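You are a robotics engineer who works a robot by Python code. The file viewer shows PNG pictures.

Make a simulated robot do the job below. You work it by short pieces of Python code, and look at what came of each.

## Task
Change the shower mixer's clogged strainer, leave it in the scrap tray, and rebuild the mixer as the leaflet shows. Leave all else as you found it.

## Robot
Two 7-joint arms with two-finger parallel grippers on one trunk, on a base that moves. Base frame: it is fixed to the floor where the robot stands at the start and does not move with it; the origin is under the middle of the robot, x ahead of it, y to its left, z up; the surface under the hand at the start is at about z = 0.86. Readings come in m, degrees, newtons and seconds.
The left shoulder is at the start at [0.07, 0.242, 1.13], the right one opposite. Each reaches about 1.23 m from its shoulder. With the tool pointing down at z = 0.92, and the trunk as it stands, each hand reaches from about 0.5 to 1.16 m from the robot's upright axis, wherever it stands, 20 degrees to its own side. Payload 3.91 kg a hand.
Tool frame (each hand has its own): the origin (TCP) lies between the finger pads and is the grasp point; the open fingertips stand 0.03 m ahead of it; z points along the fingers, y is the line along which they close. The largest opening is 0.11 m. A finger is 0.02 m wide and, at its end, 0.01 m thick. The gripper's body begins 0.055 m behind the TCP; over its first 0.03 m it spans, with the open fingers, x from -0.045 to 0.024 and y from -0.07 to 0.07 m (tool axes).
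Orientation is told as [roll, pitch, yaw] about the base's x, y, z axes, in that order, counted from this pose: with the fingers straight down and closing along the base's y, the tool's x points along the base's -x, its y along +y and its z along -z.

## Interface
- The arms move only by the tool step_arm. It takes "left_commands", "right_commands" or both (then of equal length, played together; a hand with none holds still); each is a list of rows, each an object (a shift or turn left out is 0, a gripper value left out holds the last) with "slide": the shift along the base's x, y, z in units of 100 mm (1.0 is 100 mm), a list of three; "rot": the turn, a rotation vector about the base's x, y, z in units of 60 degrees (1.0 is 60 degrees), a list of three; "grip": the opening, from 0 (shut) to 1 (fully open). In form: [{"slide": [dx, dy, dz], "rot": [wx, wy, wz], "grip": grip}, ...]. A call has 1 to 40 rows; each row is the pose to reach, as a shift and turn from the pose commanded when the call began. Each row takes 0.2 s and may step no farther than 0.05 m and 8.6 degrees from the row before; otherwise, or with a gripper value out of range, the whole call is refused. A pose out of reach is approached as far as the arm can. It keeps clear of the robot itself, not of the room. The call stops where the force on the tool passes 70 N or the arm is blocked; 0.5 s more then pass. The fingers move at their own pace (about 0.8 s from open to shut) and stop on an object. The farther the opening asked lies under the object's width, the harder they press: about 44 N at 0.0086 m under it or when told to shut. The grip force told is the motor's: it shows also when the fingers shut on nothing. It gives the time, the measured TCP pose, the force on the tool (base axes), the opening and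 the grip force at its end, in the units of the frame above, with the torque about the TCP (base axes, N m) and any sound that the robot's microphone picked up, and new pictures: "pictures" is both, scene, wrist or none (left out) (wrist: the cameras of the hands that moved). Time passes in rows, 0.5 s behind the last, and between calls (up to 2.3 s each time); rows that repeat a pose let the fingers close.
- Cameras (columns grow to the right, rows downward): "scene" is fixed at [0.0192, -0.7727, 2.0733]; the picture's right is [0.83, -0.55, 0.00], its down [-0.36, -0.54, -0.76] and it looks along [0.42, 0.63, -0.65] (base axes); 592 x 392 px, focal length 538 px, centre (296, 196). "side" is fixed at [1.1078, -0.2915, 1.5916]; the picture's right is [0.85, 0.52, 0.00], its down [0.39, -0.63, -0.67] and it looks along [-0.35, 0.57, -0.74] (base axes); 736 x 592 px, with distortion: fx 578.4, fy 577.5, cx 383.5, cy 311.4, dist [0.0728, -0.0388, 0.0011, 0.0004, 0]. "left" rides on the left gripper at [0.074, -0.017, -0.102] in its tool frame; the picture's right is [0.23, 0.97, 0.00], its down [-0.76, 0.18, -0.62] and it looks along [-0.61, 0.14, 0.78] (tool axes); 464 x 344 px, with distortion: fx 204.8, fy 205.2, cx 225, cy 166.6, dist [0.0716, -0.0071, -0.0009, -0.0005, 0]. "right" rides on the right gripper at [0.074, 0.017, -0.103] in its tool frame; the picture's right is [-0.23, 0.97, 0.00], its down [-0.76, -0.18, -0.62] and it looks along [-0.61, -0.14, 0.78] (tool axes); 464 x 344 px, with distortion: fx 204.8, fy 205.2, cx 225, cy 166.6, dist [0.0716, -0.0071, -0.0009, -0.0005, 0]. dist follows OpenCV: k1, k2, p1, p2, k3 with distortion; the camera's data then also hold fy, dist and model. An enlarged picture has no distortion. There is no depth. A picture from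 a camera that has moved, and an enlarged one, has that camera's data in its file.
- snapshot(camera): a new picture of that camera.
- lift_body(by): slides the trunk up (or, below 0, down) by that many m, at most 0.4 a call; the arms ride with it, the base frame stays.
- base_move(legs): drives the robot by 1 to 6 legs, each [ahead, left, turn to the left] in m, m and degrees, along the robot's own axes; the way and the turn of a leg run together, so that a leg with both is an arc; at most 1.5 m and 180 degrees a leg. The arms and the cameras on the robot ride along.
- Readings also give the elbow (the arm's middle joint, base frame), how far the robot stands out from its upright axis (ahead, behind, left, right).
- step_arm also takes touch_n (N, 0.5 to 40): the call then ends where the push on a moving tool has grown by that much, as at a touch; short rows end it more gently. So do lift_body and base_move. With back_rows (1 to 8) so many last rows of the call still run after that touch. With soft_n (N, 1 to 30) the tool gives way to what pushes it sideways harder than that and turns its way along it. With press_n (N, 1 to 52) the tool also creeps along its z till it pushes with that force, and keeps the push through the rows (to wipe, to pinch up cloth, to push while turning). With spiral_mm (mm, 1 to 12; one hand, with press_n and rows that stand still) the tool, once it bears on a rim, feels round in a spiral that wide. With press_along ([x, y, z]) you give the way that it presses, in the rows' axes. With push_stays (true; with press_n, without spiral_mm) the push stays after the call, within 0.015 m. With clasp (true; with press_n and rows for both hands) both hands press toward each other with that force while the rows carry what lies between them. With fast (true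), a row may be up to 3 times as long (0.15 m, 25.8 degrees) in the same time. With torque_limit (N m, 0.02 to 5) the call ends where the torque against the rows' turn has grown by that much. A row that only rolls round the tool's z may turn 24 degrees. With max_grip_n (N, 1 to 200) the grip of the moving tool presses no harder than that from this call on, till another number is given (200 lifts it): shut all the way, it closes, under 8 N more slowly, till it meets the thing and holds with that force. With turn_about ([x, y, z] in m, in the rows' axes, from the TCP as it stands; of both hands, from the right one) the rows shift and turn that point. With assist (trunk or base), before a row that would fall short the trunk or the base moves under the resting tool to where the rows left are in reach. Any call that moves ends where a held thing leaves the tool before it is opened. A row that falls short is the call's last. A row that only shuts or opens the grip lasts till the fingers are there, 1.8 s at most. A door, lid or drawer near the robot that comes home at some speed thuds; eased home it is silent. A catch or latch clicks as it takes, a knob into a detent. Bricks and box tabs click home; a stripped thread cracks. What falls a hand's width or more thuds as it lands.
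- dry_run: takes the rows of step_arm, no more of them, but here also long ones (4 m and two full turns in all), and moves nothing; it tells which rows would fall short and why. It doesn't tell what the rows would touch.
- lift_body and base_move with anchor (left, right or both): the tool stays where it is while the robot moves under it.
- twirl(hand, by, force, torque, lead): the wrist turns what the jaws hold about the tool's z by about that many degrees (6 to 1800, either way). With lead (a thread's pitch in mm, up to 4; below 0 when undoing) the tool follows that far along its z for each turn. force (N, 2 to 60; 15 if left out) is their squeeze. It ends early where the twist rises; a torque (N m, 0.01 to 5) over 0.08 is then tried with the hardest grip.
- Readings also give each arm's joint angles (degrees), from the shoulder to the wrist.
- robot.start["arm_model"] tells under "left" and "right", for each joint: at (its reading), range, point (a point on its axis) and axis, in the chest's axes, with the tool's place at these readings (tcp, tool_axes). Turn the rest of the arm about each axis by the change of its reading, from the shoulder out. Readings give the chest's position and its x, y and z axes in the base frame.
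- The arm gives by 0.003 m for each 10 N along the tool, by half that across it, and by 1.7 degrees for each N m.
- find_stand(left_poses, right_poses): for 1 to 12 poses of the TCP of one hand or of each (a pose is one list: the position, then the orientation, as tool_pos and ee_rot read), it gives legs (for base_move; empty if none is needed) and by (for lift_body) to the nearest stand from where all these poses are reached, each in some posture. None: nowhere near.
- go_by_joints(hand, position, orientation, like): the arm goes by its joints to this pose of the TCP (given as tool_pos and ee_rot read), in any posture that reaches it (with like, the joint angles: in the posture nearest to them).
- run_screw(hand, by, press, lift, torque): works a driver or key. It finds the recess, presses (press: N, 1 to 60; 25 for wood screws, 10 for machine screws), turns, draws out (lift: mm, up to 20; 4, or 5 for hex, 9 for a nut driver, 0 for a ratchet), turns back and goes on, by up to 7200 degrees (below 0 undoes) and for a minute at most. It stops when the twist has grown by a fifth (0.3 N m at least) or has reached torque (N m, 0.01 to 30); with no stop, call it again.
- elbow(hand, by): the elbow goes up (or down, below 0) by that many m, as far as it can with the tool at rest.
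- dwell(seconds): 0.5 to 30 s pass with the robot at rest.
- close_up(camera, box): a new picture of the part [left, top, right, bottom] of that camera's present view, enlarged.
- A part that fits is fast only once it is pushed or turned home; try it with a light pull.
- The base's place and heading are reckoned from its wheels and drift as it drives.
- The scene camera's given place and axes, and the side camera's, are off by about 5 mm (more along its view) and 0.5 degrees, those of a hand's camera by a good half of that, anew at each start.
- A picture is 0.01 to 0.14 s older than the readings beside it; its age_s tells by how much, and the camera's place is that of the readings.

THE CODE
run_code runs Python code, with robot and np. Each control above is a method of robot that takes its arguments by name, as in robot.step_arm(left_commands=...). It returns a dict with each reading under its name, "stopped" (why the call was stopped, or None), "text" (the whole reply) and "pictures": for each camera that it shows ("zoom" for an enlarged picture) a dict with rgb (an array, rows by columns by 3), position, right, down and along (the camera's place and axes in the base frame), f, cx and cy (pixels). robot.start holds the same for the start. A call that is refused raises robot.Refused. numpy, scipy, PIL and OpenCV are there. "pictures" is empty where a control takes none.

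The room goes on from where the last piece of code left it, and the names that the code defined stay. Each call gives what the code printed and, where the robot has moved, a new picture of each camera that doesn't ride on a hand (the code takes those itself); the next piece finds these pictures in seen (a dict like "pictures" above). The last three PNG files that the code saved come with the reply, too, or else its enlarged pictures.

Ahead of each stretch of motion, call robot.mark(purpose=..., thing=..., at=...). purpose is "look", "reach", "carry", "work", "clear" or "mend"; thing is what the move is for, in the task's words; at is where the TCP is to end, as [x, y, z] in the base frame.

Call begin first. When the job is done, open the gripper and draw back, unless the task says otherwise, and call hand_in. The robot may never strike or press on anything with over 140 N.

Request:
begin()

```text
The code runs in /workdir/runs/start0.
time_s: 0.0
left_tool_pos: [0.6437, 0.4609, 1.0777]
left_ee_rot: [0.0, 0.1, 0.0]
left_contact_force: [-1.3, 0.3, -0.3]
left_ft_torque: [-0.01, -0.01, 0.03]
left_finger_gap: 0.1097
left_finger_force: 0.0
left_joint angles: [64.1, 68.8, -41.7, 115.4, 91.4, -115.2, 42.9]
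left_elbow: [0.2782, 0.7379, 1.0623]
right_tool_pos: [0.6972, 0.0079, 1.0404]
right_ee_rot: [-0.1, -0.1, 0.0]
right_contact_force: [0.3, 1.0, 0.2]
right_ft_torque: [0.02, 0.03, -0.04]
right_finger_gap: 0.1101
right_finger_force: 0.1
right_joint angles: [76.1, 24.0, -61.1, 107.9, 83.7, -115.4, 79.2]
right_elbow: [0.5669, -0.4335, 1.0281]
trunk travel left (down, up): [-0.575, 0.365]
robot x, y, heading: [-0.0017, -0.0012, 0.1]
stands out: [0.751, 0.27, 0.837, 0.519]
chest position: [0.0107, 0.0029, 1.1296]
chest axes: [[1.0, 0.0, -0.0091], [0.0, 1.0, -0.0031], [0.0091, 0.0031, 1.0]]
at 0 s; pictures: scene, side
```

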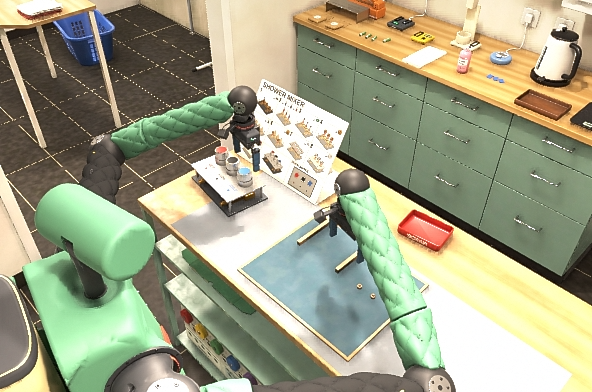

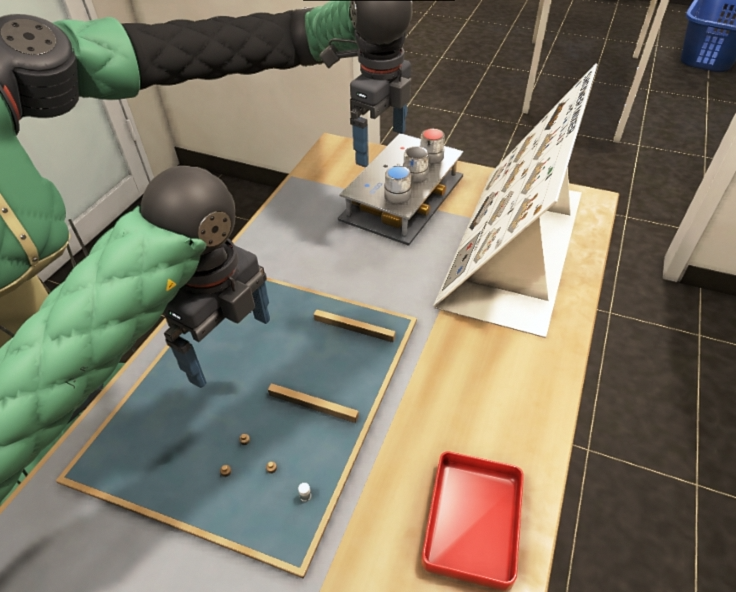

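```python
from PIL import Image
import cv2
def save(p,name,scale=1):
    im=Image.fromarray(p['rgb'])
    if scale!=1: im=im.resize((int(im.width*scale),int(im.height*scale)),Image.LANCZOS)
    im.save(name)
r=robot.close_up(camera='scene',box=[250,70,360,210])
print(r['text']); 
z=r['pictures']['zoom']; print(z['rgb'].shape,{k:v for k,v in z.items() if k!='rgb'})
save(z,'a.png')
r=robot.close_up(camera='side',box=[330,110,480,250]); z=r['pictures']['zoom']; save(z,'b.png')
print(z['rgb'].shape)
print(robot.start.keys())
print(robot.start['arm_model'])
```

```text
2.80 times; it has an f, cx and cy of its own
(392, 592, 3) {'position': array([ 0.0192, -0.7727,  2.0733]), 'right': array([ 0.8331, -0.5531,  0.    ]), 'down': array([-0.36  , -0.5423, -0.7592]), 'along': array([ 0.4198,  0.6325, -0.6509]), 'f': 1507.8, 'cx': 270.8, 'cy': 352.8, 'age_s': 0.023}
(589, 736, 3)
dict_keys(['stopped', 'text', 'time_s', 'left_tool_pos', 'left_ee_rot', 'left_contact_force', 'left_ft_torque', 'left_finger_gap', 'left_finger_force', 'left_joint angles', 'left_elbow', 'right_tool_pos', 'right_ee_rot', 'right_contact_force', 'right_ft_torque', 'right_finger_gap', 'right_finger_force', 'right_joint angles', 'right_elbow', 'trunk travel left (down, up)', 'robot x, y, heading', 'stands out', 'chest position', 'chest axes', 'pictures', 'arm_model'])
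{'left': {'at': [64.08, 68.83, -41.67, 115.4, 91.4, -115.22, 42.89], 'range': [[-66.0, 170.0], [-23.0, 147.0], [-147.0, 147.0], [2.0, 144.0], [-164.0, 164.0], [-115.0, 115.0], [-172.0, 172.0]], 'point': [[0.0597, 0.1523, 0.0018], [0.0597, 0.239, 0.002], [0.1126, 0.3903, -0.0226], [0.2687, 0.7346, -0.065], [0.3984, 0.6633, 0.0057], [0.6209, 0.4534, 0.153], [0.6218, 0.4538, 0.098]], 'axis': [[0.0, -1.0, -0.0031], [0.4289, -0.0028, 0.9034], [-0.3261, -0.933, 0.1519], [0.3441, -0.2669, -0.9002], [-0.6555, 0.6182, -0.4338], [-0.6805, -0.7326, -0.0157], [-0.017, -0.0057, 0.9998]], 'slides': [False, False, False, False, False, False, False], 'tcp': [0.6241, 0.4545, -0.037], 'tool_axes': [[-0.9999, 0.0, -0.017], [-0.0001, 1.0, 0.0057], [0.017, 0.0057, -0.9998]]}, 'right': {'at': [76.08, 23.97, -61.13, 107.93, 83.69, -115.41, 79.18], 'range': [[-66.0, 170.0], [-23.0, 147.0], [-147.0, 147.0], [2.0, 144.0], [-164.0, 164.0], [-115.0, 115.0], [-172.0, 172.0]], 'point': [[0.0597, -0.1594, 0.0008], [0.0597, -0.246, 0.0005], [0.2039, -0.3118, -0.034], [0.5574, -0.4357, -0.1002], [0.6199, -0.2995, -0.0336], [0.6749, 0.001, 0.1145], [0.6759, 0.0012, 0.0595]], 'axis': [[0.0, -1.0, -0.0031], [-0.2318, 0.003, -0.9728], [0.8889, -0.4055, -0.2131], [0.0122, -0.444, 0.896], [0.162, 0.8851, 0.4364], [0.9821, -0.1877, 0.0162], [0.0175, 0.0049, -0.9998]], 'slides': [False, False, False, False, False, False, False], 'tcp': [0.6782, 0.0019, -0.0754], 'tool_axes': [[-0.9998, 0.0001, -0.0175], [0.0, 1.0, 0.0049], [0.0175, 0.0049, -0.9998]]}}
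at 0 s; pictures: a.png, b.png
```

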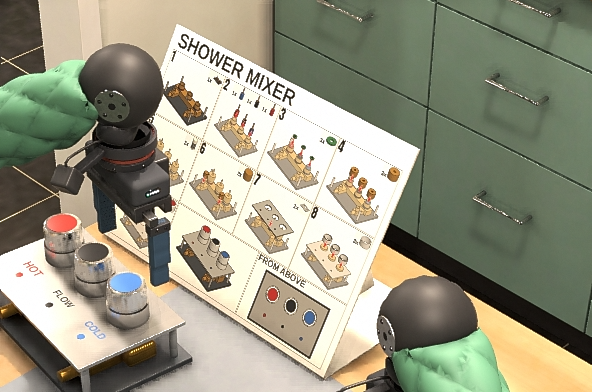

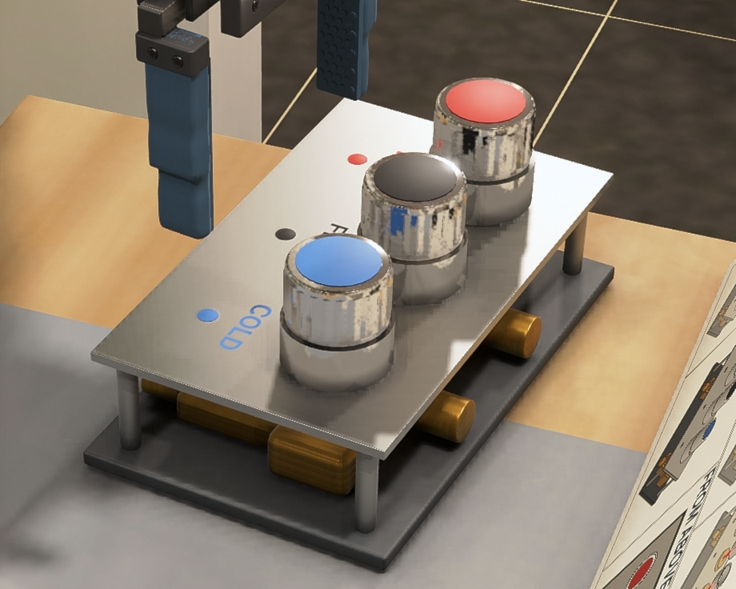

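```python
def zoom(cam,box,name,scale=1):
    r=robot.close_up(camera=cam,box=box); z=r['pictures']['zoom']; save(z,name,scale); return z
z=zoom('scene',[255,78,355,144],'a.png',2)
z=zoom('scene',[250,130,350,205],'b.png',2)
L=robot.snapshot(camera='left')['pictures']['left']; save(L,'c.png',2)
print({k:v for k,v in L.items() if k!='rgb'})
```

```text
{'position': array([0.5711, 0.4444, 1.1808]), 'right': array([-2.263e-01,  9.740e-01, -7.000e-04]), 'down': array([0.7624, 0.1776, 0.6222]), 'along': array([ 0.6062,  0.1403, -0.7828]), 'f': 204.8, 'cx': 225.0, 'cy': 166.6, 'fy': 205.2, 'dist': array([ 0.0716, -0.0071, -0.0009, -0.0005,  0.    ]), 'model': 'radial', 'age_s': 0.039}
at 0 s; pictures: a.png, b.png, c.png
```

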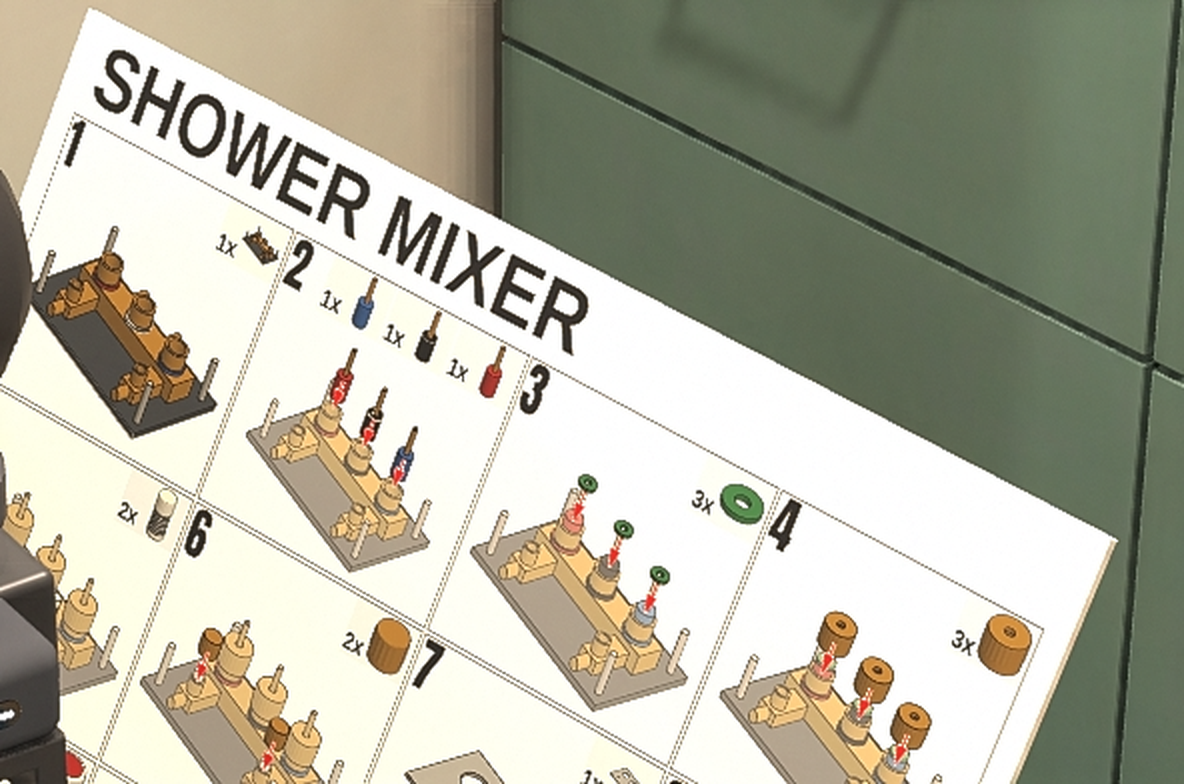

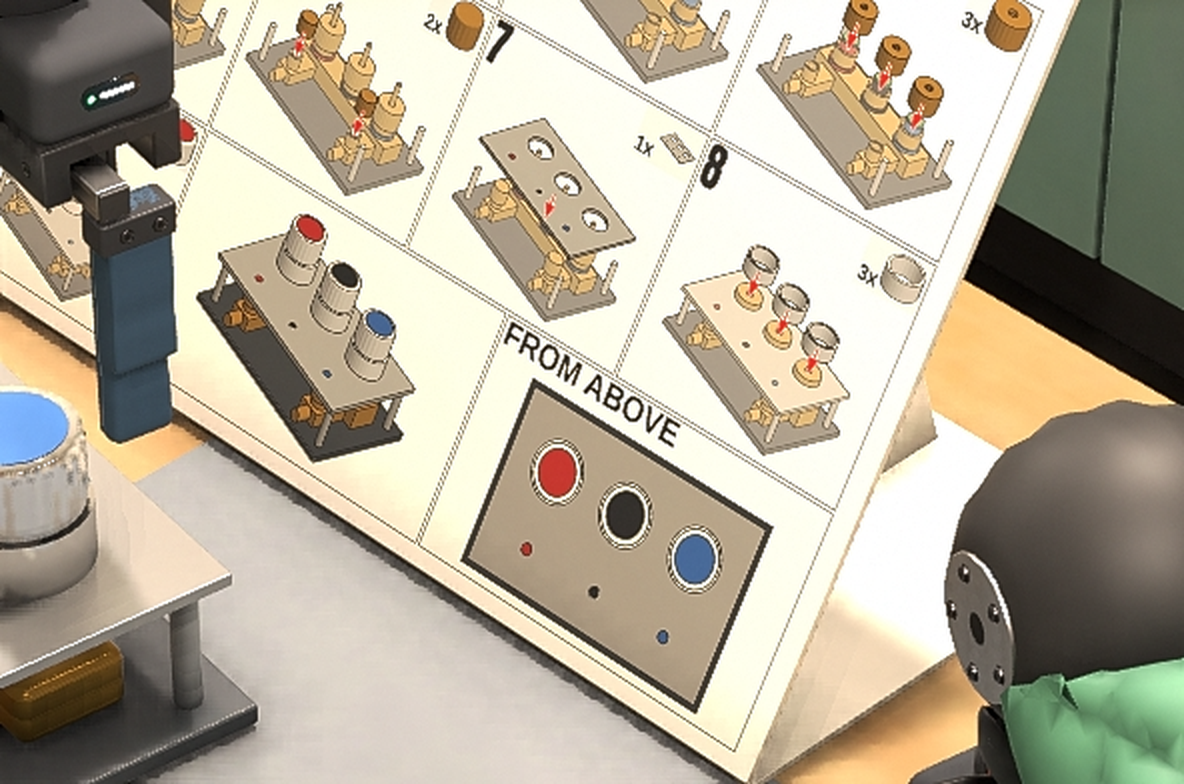

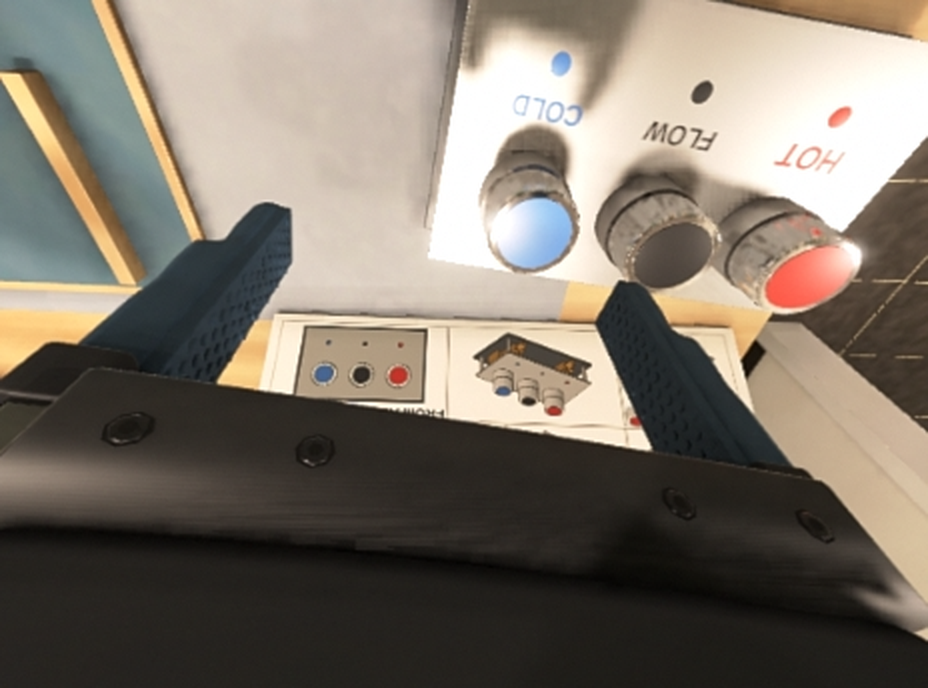

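```python
z=zoom('scene',[255,110,305,160],'a.png',2)
z=zoom('side',[200,410,340,520],'b.png',1.5)
z=zoom('side',[430,60,610,320],'c.png',1.5)
```

```text
at 0 s; pictures: a.png, b.png, c.png
```

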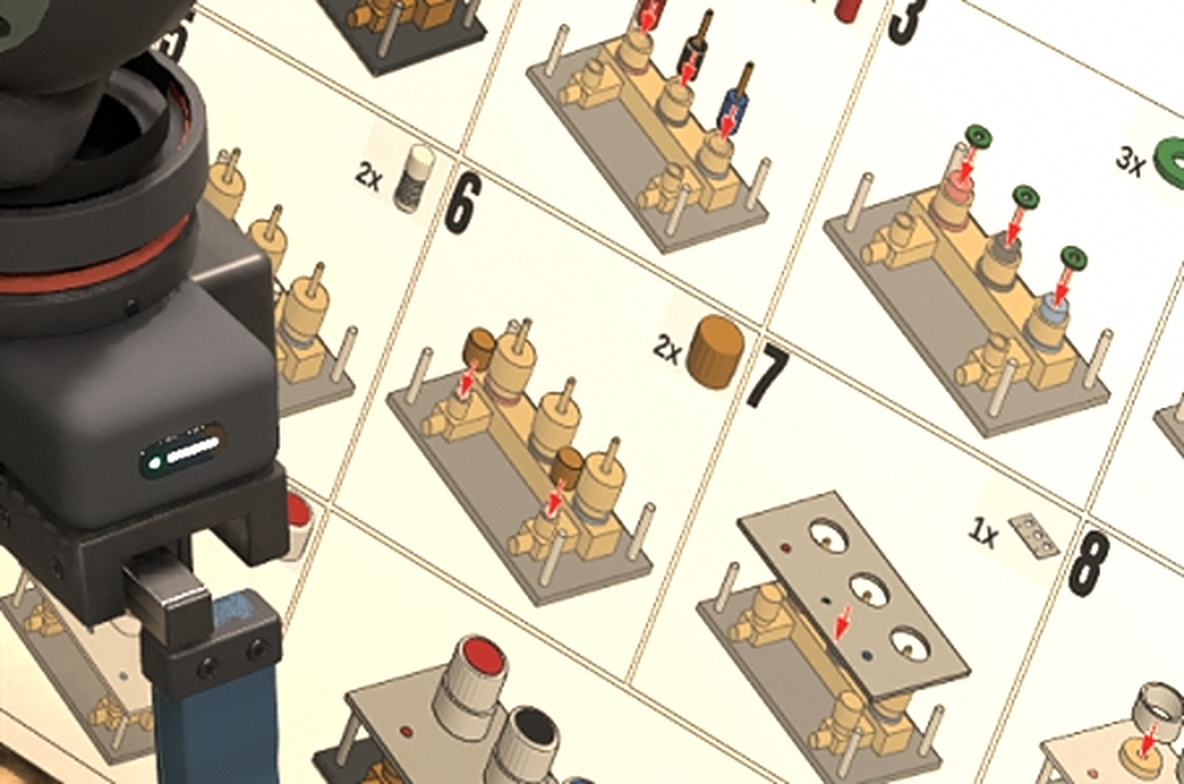

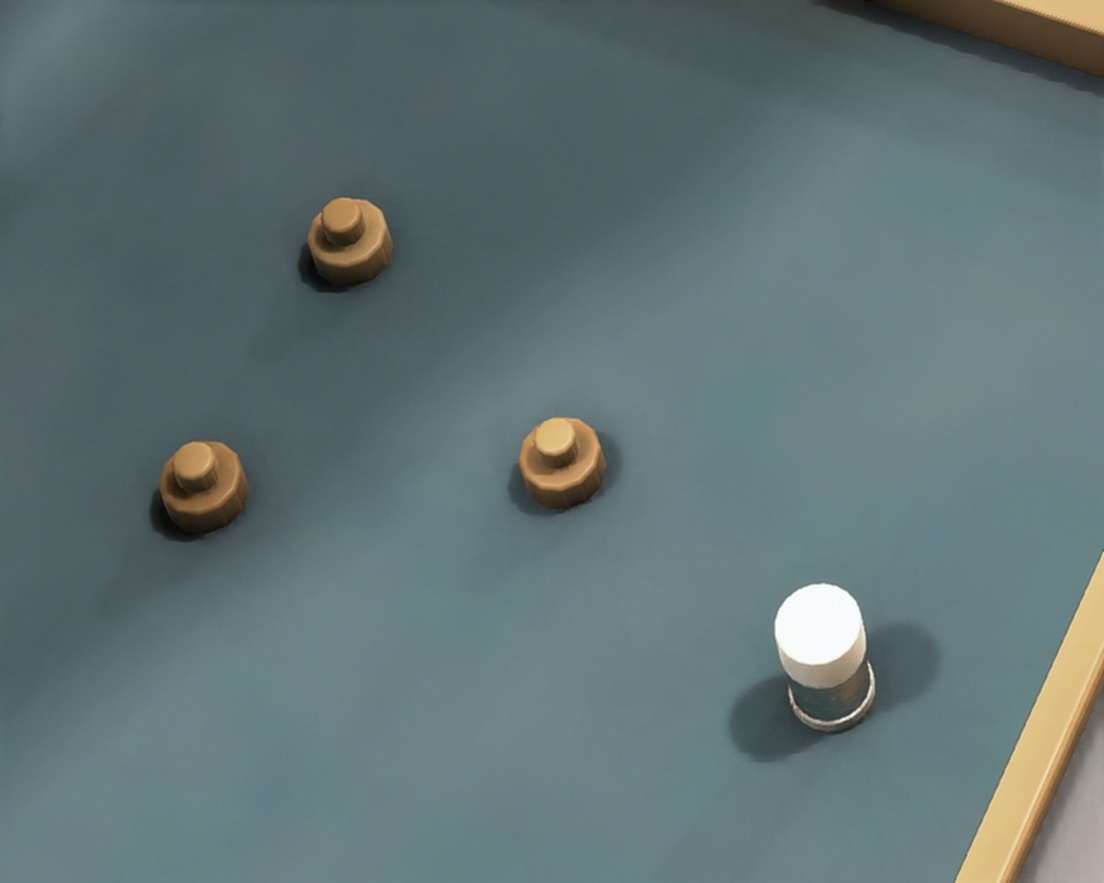

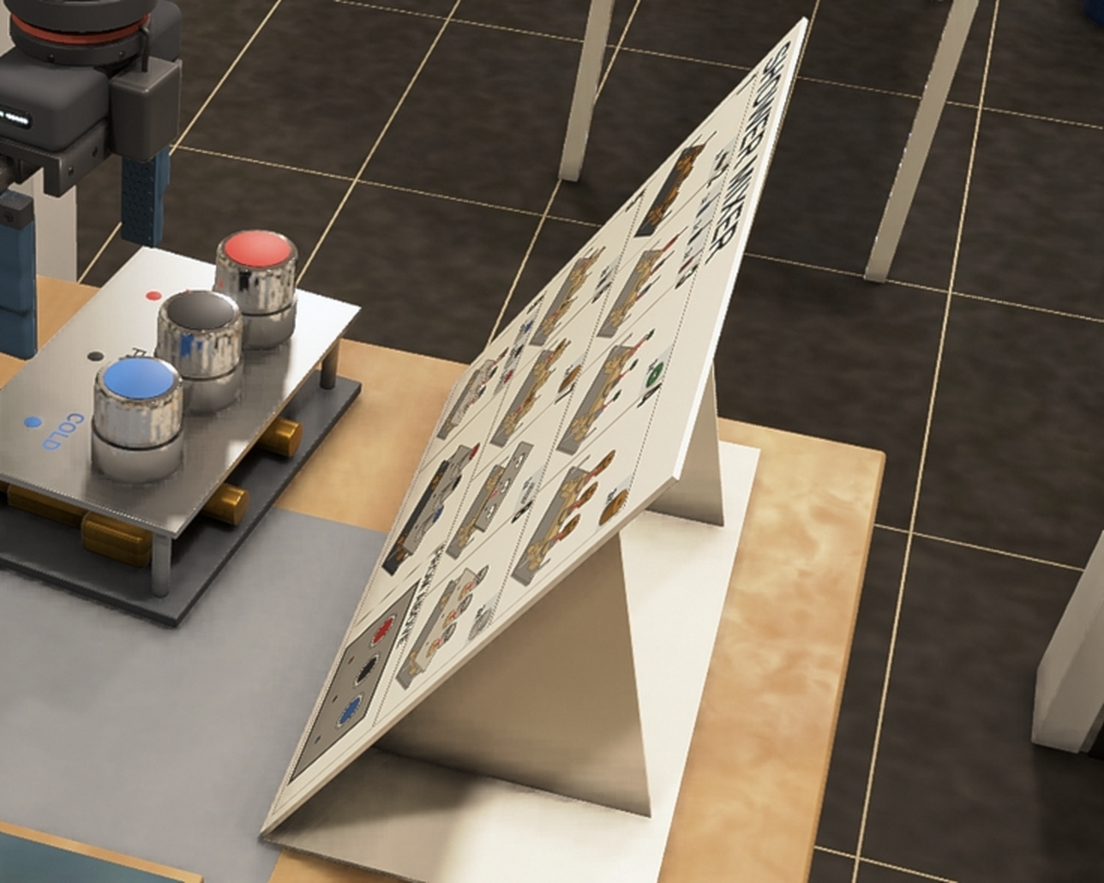

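```python
import pickle
from scipy.spatial.transform import Rotation as Rot
from scipy.optimize import least_squares
def Kd(c):
    K=np.array([[c['f'],0,c['cx']],[0,c.get('fy',c['f']),c['cy']],[0,0,1.]])
    d=np.array(c.get('dist',np.zeros(5)),float)
    return K,d
def Rc(c):
    R=np.array([c['right'],c['down'],c['along']],float)
    U,_,Vt=np.linalg.svd(R); return U@Vt
def ray(c,uv):
    K,d=Kd(c); p=cv2.undistortPoints(np.array([[uv]],float),K,d)[0,0]
    v=Rc(c).T@np.array([p[0],p[1],1.]); return np.array(c['position'],float),v/np.linalg.norm(v)
def proj(c,P):
    P=np.atleast_2d(np.array(P,float)); K,d=Kd(c)
    Q=(P-np.array(c['position']))@Rc(c).T
    uv,_=cv2.projectPoints(Q,np.zeros(3),np.zeros(3),K,d); return uv[:,0]
def onz(c,uv,z):
    o,v=ray(c,uv); return o+v*(z-o[2])/v[2]
def tri(*obs):
    A=np.zeros((3,3));b=np.zeros(3)
    rs=[ray(c,uv) for c,uv in obs]
    for o,v in rs:
        M=np.eye(3)-np.outer(v,v);A+=M;b+=M@o
    P=np.linalg.solve(A,b)
    return P,[round(float(np.linalg.norm(np.cross(P-o,v)))*1000,1) for o,v in rs]
np.set_printoptions(precision=4,suppress=True,linewidth=150)
S1=zoom('scene',[185,140,283,220],'a.png',2)
D1=zoom('side',[335,120,470,245],'b.png',1.5)
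L1=zoom('left',[200,0,464,170],'c.png',2)
for c in (S1,D1,L1): print(c['rgb'].shape,{k:v for k,v in c.items() if k!='rgb'})
```

```text
(392, 592, 3) {'position': array([ 0.0192, -0.7727,  2.0733]), 'right': array([ 0.8331, -0.5531,  0.    ]), 'down': array([-0.36  , -0.5423, -0.7592]), 'along': array([ 0.4198,  0.6325, -0.6509]), 'f': 2638.7, 'cx': 599.8, 'cy': 274.4, 'age_s': 0.023}
(589, 736, 3) {'position': array([ 1.1078, -0.2915,  1.5916]), 'right': array([0.8532, 0.5216, 0.    ]), 'down': array([ 0.3861, -0.6316, -0.6723]), 'along': array([-0.3507,  0.5736, -0.7403]), 'f': 2745.0, 'cx': 278.1, 'cy': 903.7, 'age_s': 0.045}
(348, 464, 3) {'position': array([0.5711, 0.4444, 1.1808]), 'right': array([-0.2263,  0.974 , -0.0007]), 'down': array([0.7624, 0.1776, 0.6222]), 'along': array([ 0.6062,  0.1403, -0.7828]), 'f': 383.6, 'cx': 46.7, 'cy': 319.8, 'age_s': 0.039}
at 0 s; pictures: a.png, b.png, c.png
```

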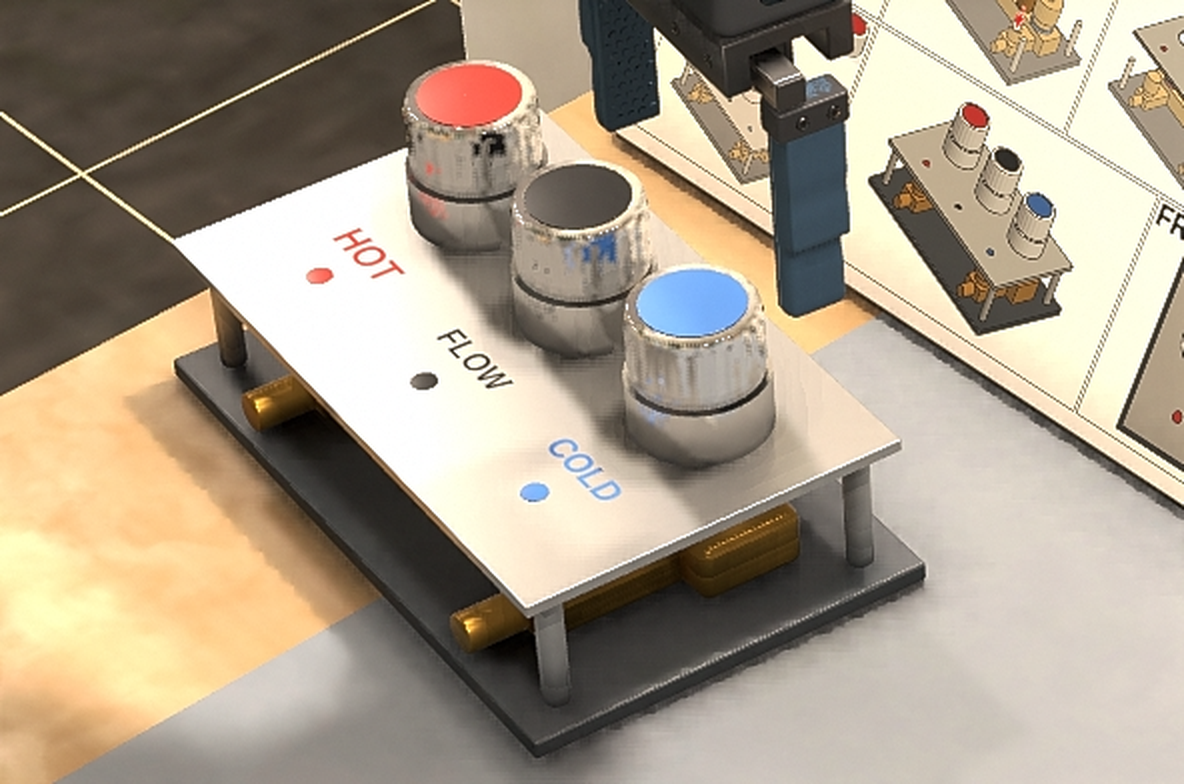

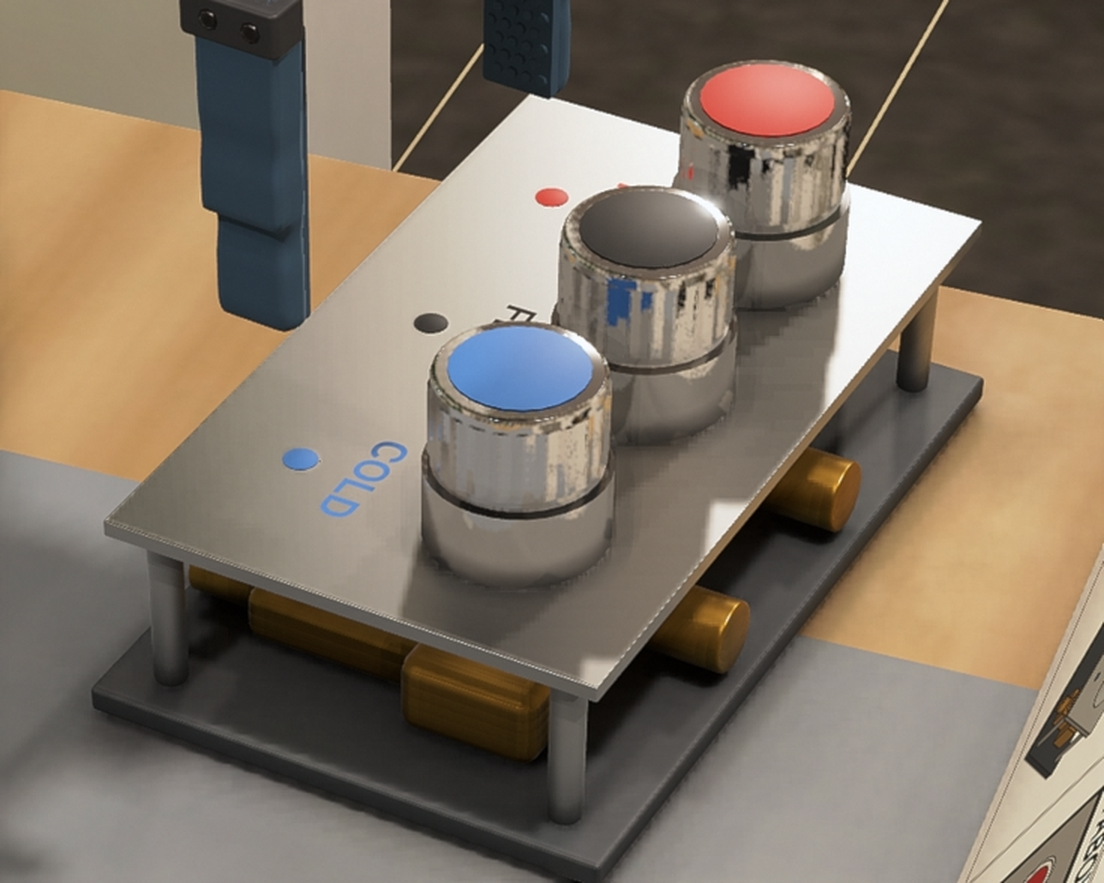

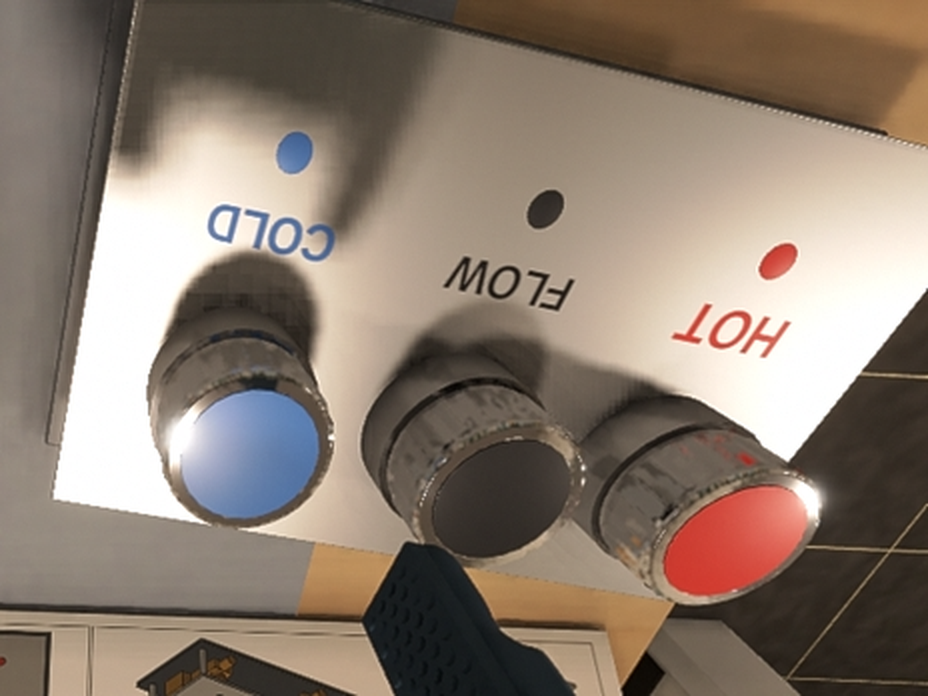

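```python
obs={
'red':[(S1,(469,94),2),(D1,(767,99),1.5),(L1,(737,540),2)],
'blk':[(S1,(577,196),2),(D1,(648,228),1.5),(L1,(501,499),2)],
'blu':[(S1,(692,302),2),(D1,(520,368),1.5),(L1,(250,454),2)],
'dr':[(S1,(319.5,275.5),2),(D1,(551.5,197),1.5),(L1,(778,261),2)],
'dk':[(S1,(424,381),2),(D1,(430.5,322.5),1.5),(L1,(545.5,209),2)],
'db':[(S1,(534.5,492),2),(D1,(300.5,459),1.5),(L1,(294.5,152),2)],
'c_nr':[(S1,(527,607),2),(D1,(104,521),1.5)],
'c_fr':[(S1,(901,441),2),(D1,(597,689),1.5),(L1,(53,498),2)],
'c_nl':[(S1,(173,239),2),(D1,(532,94),1.5)],
'c_fl':[(D1,(981,220),1.5),(L1,(671,604),2)],
'b_nr':[(S1,(537,745),2),(D1,(92,691),1.5)],
'b_fr':[(S1,(925,565),2),(D1,(597,868),1.5)],
}
P0={}
for k,v in obs.items():
    P,e=tri(*[(c,np.array(uv)/s) for c,uv,s in v]);P0[k]=P;print(k,P,e)
```

```text
red [0.6479 0.6558 0.9723] [6.0, 5.2, 9.9]
blk [0.652  0.5824 0.9696] [5.3, 4.8, 7.6]
blu [0.6562 0.5066 0.9684] [4.1, 4.2, 4.9]
dr [0.5807 0.653  0.9201] [6.1, 5.1, 9.5]
dk [0.5841 0.5793 0.9178] [6.0, 4.4, 7.4]
db [0.5877 0.5031 0.9169] [5.3, 3.3, 5.2]
c_nr [0.5598 0.4435 0.9219] [0.7, 0.7]
c_fr [0.7093 0.4572 0.9173] [2.4, 3.9, 4.0]
c_nl [0.5485 0.6916 0.9213] [1.4, 1.4]
c_fl [0.6948 0.7109 0.9211] [7.2, 7.2]
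b_nr [0.5556 0.4382 0.8659] [0.8, 0.8]
b_fr [0.7131 0.4463 0.8657] [0.3, 0.3]
at 0 s; pictures: none, as the robot has not moved
```

```python
S2=zoom('scene',[230,190,470,365],'a.png',2)
D2=zoom('side',[40,260,540,592],'b.png',1.5)
R1=robot.snapshot(camera='right')['pictures']['right']; save(R1,'c.png',2)
S0=robot.start['pictures']['scene'];D0=robot.start['pictures']['side']
for n,uv in dict(m1=(57,481),m2=(303,576),m3=(417,318),m4=(275,281),p1=(244,439),p2=(225,470),p3=(271,467),st=(305,497),r1a=(314,313),r1b=(394,332),r2a=(268,386),r2b=(358,413),tray=(474,520),lf1=(435,305),lf2=(546,335)).items():
    print(n,onz(D0,uv,0.865))
```

```text
m1 [ 0.5541 -0.2102  0.865 ]
m2 [ 0.9034 -0.1403  0.865 ]
m3 [0.8194 0.288  0.865 ]
m4 [0.5609 0.2333 0.865 ]
p1 [ 0.7228 -0.0375  0.865 ]
p2 [ 0.7321 -0.0864  0.865 ]
p3 [ 0.7822 -0.0513  0.865 ]
st [ 0.847  -0.0614  0.865 ]
r1a [0.6652 0.2071 0.865 ]
r1b [0.8022 0.2414 0.865 ]
r2a [0.6941 0.0501 0.865 ]
r2b [0.8365 0.0809 0.865 ]
tray [1.0479 0.0263 0.865 ]
lf1 [0.8311 0.3302 0.865 ]
lf2 [1.0162 0.3652 0.865 ]
at 0 s; pictures: a.png, b.png, c.png
```

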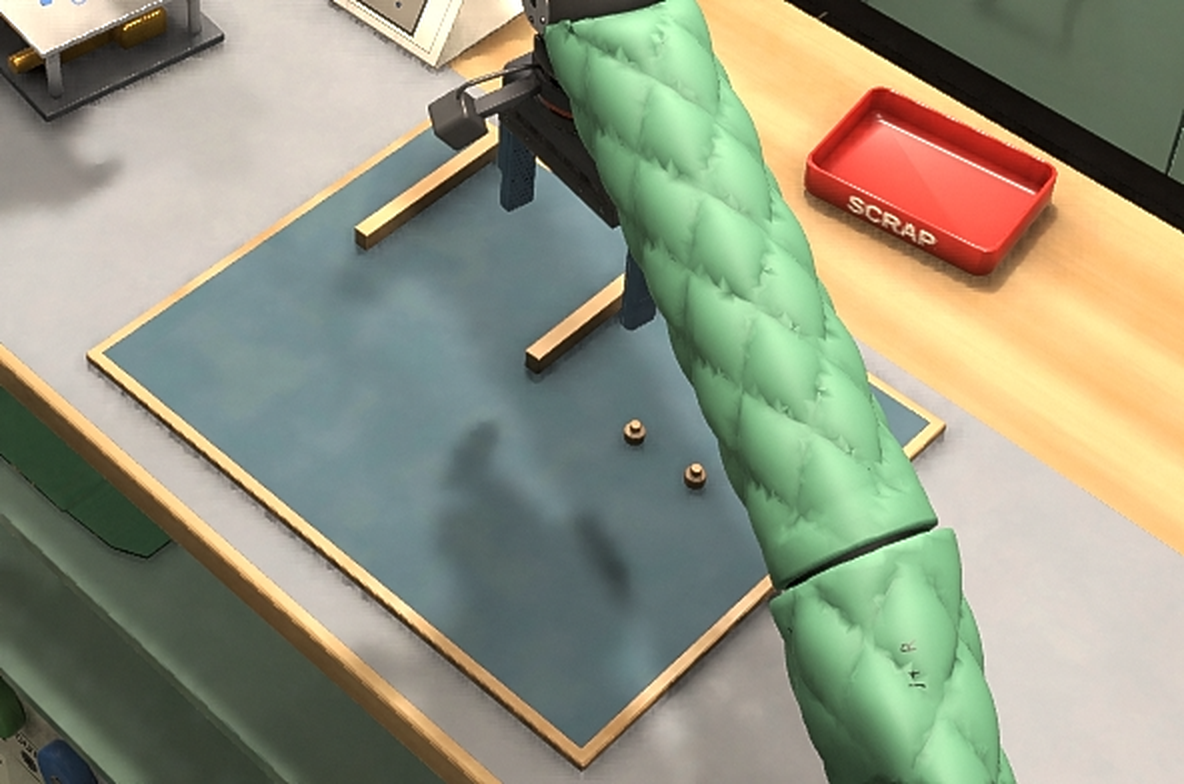

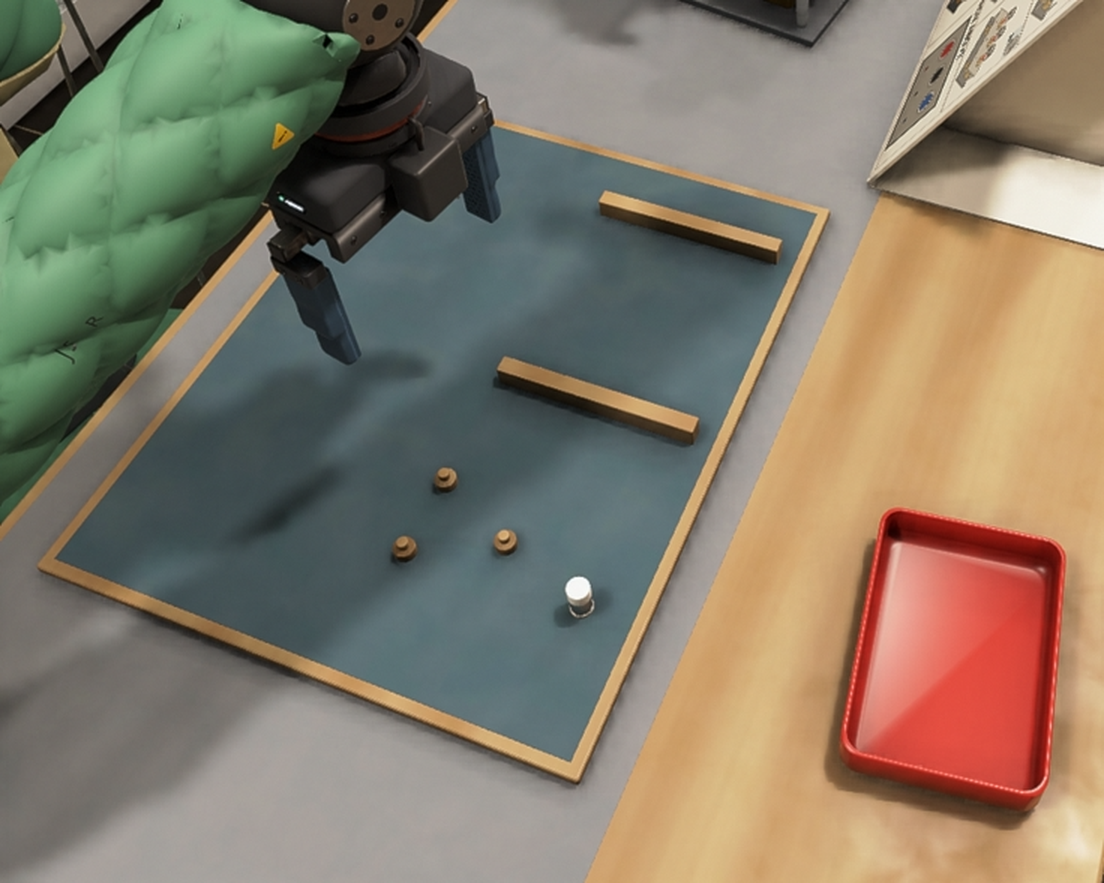

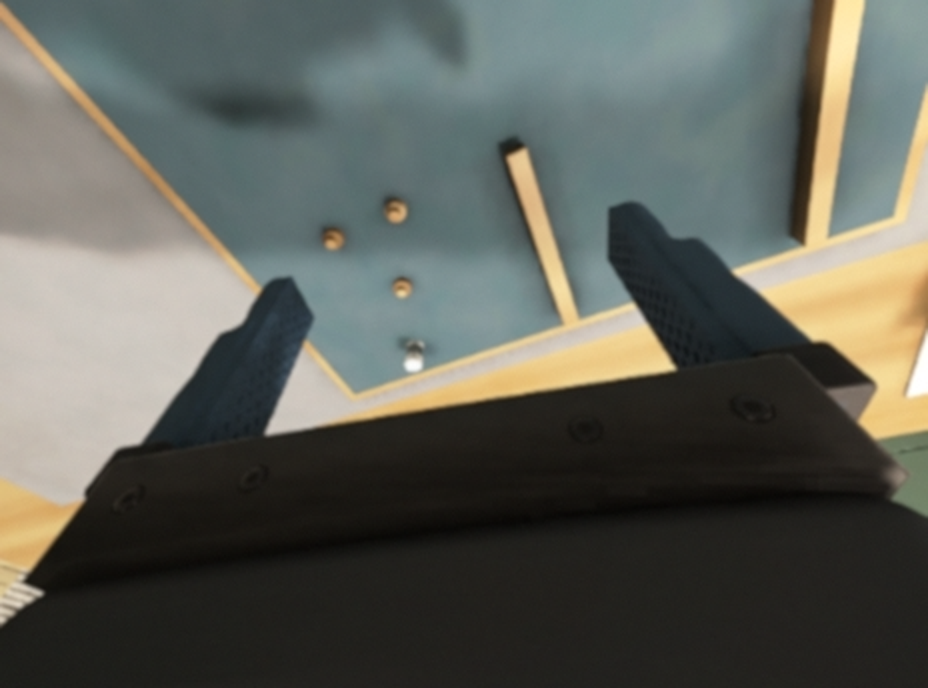

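```python
R2=zoom('right',[130,40,330,210],'a.png',2.5)
L2=zoom('left',[0,0,240,200],'b.png',2.5)
D3=zoom('side',[200,290,430,520],'c.png',1.5)
```

```text
at 0 s; pictures: a.png, b.png, c.png
```

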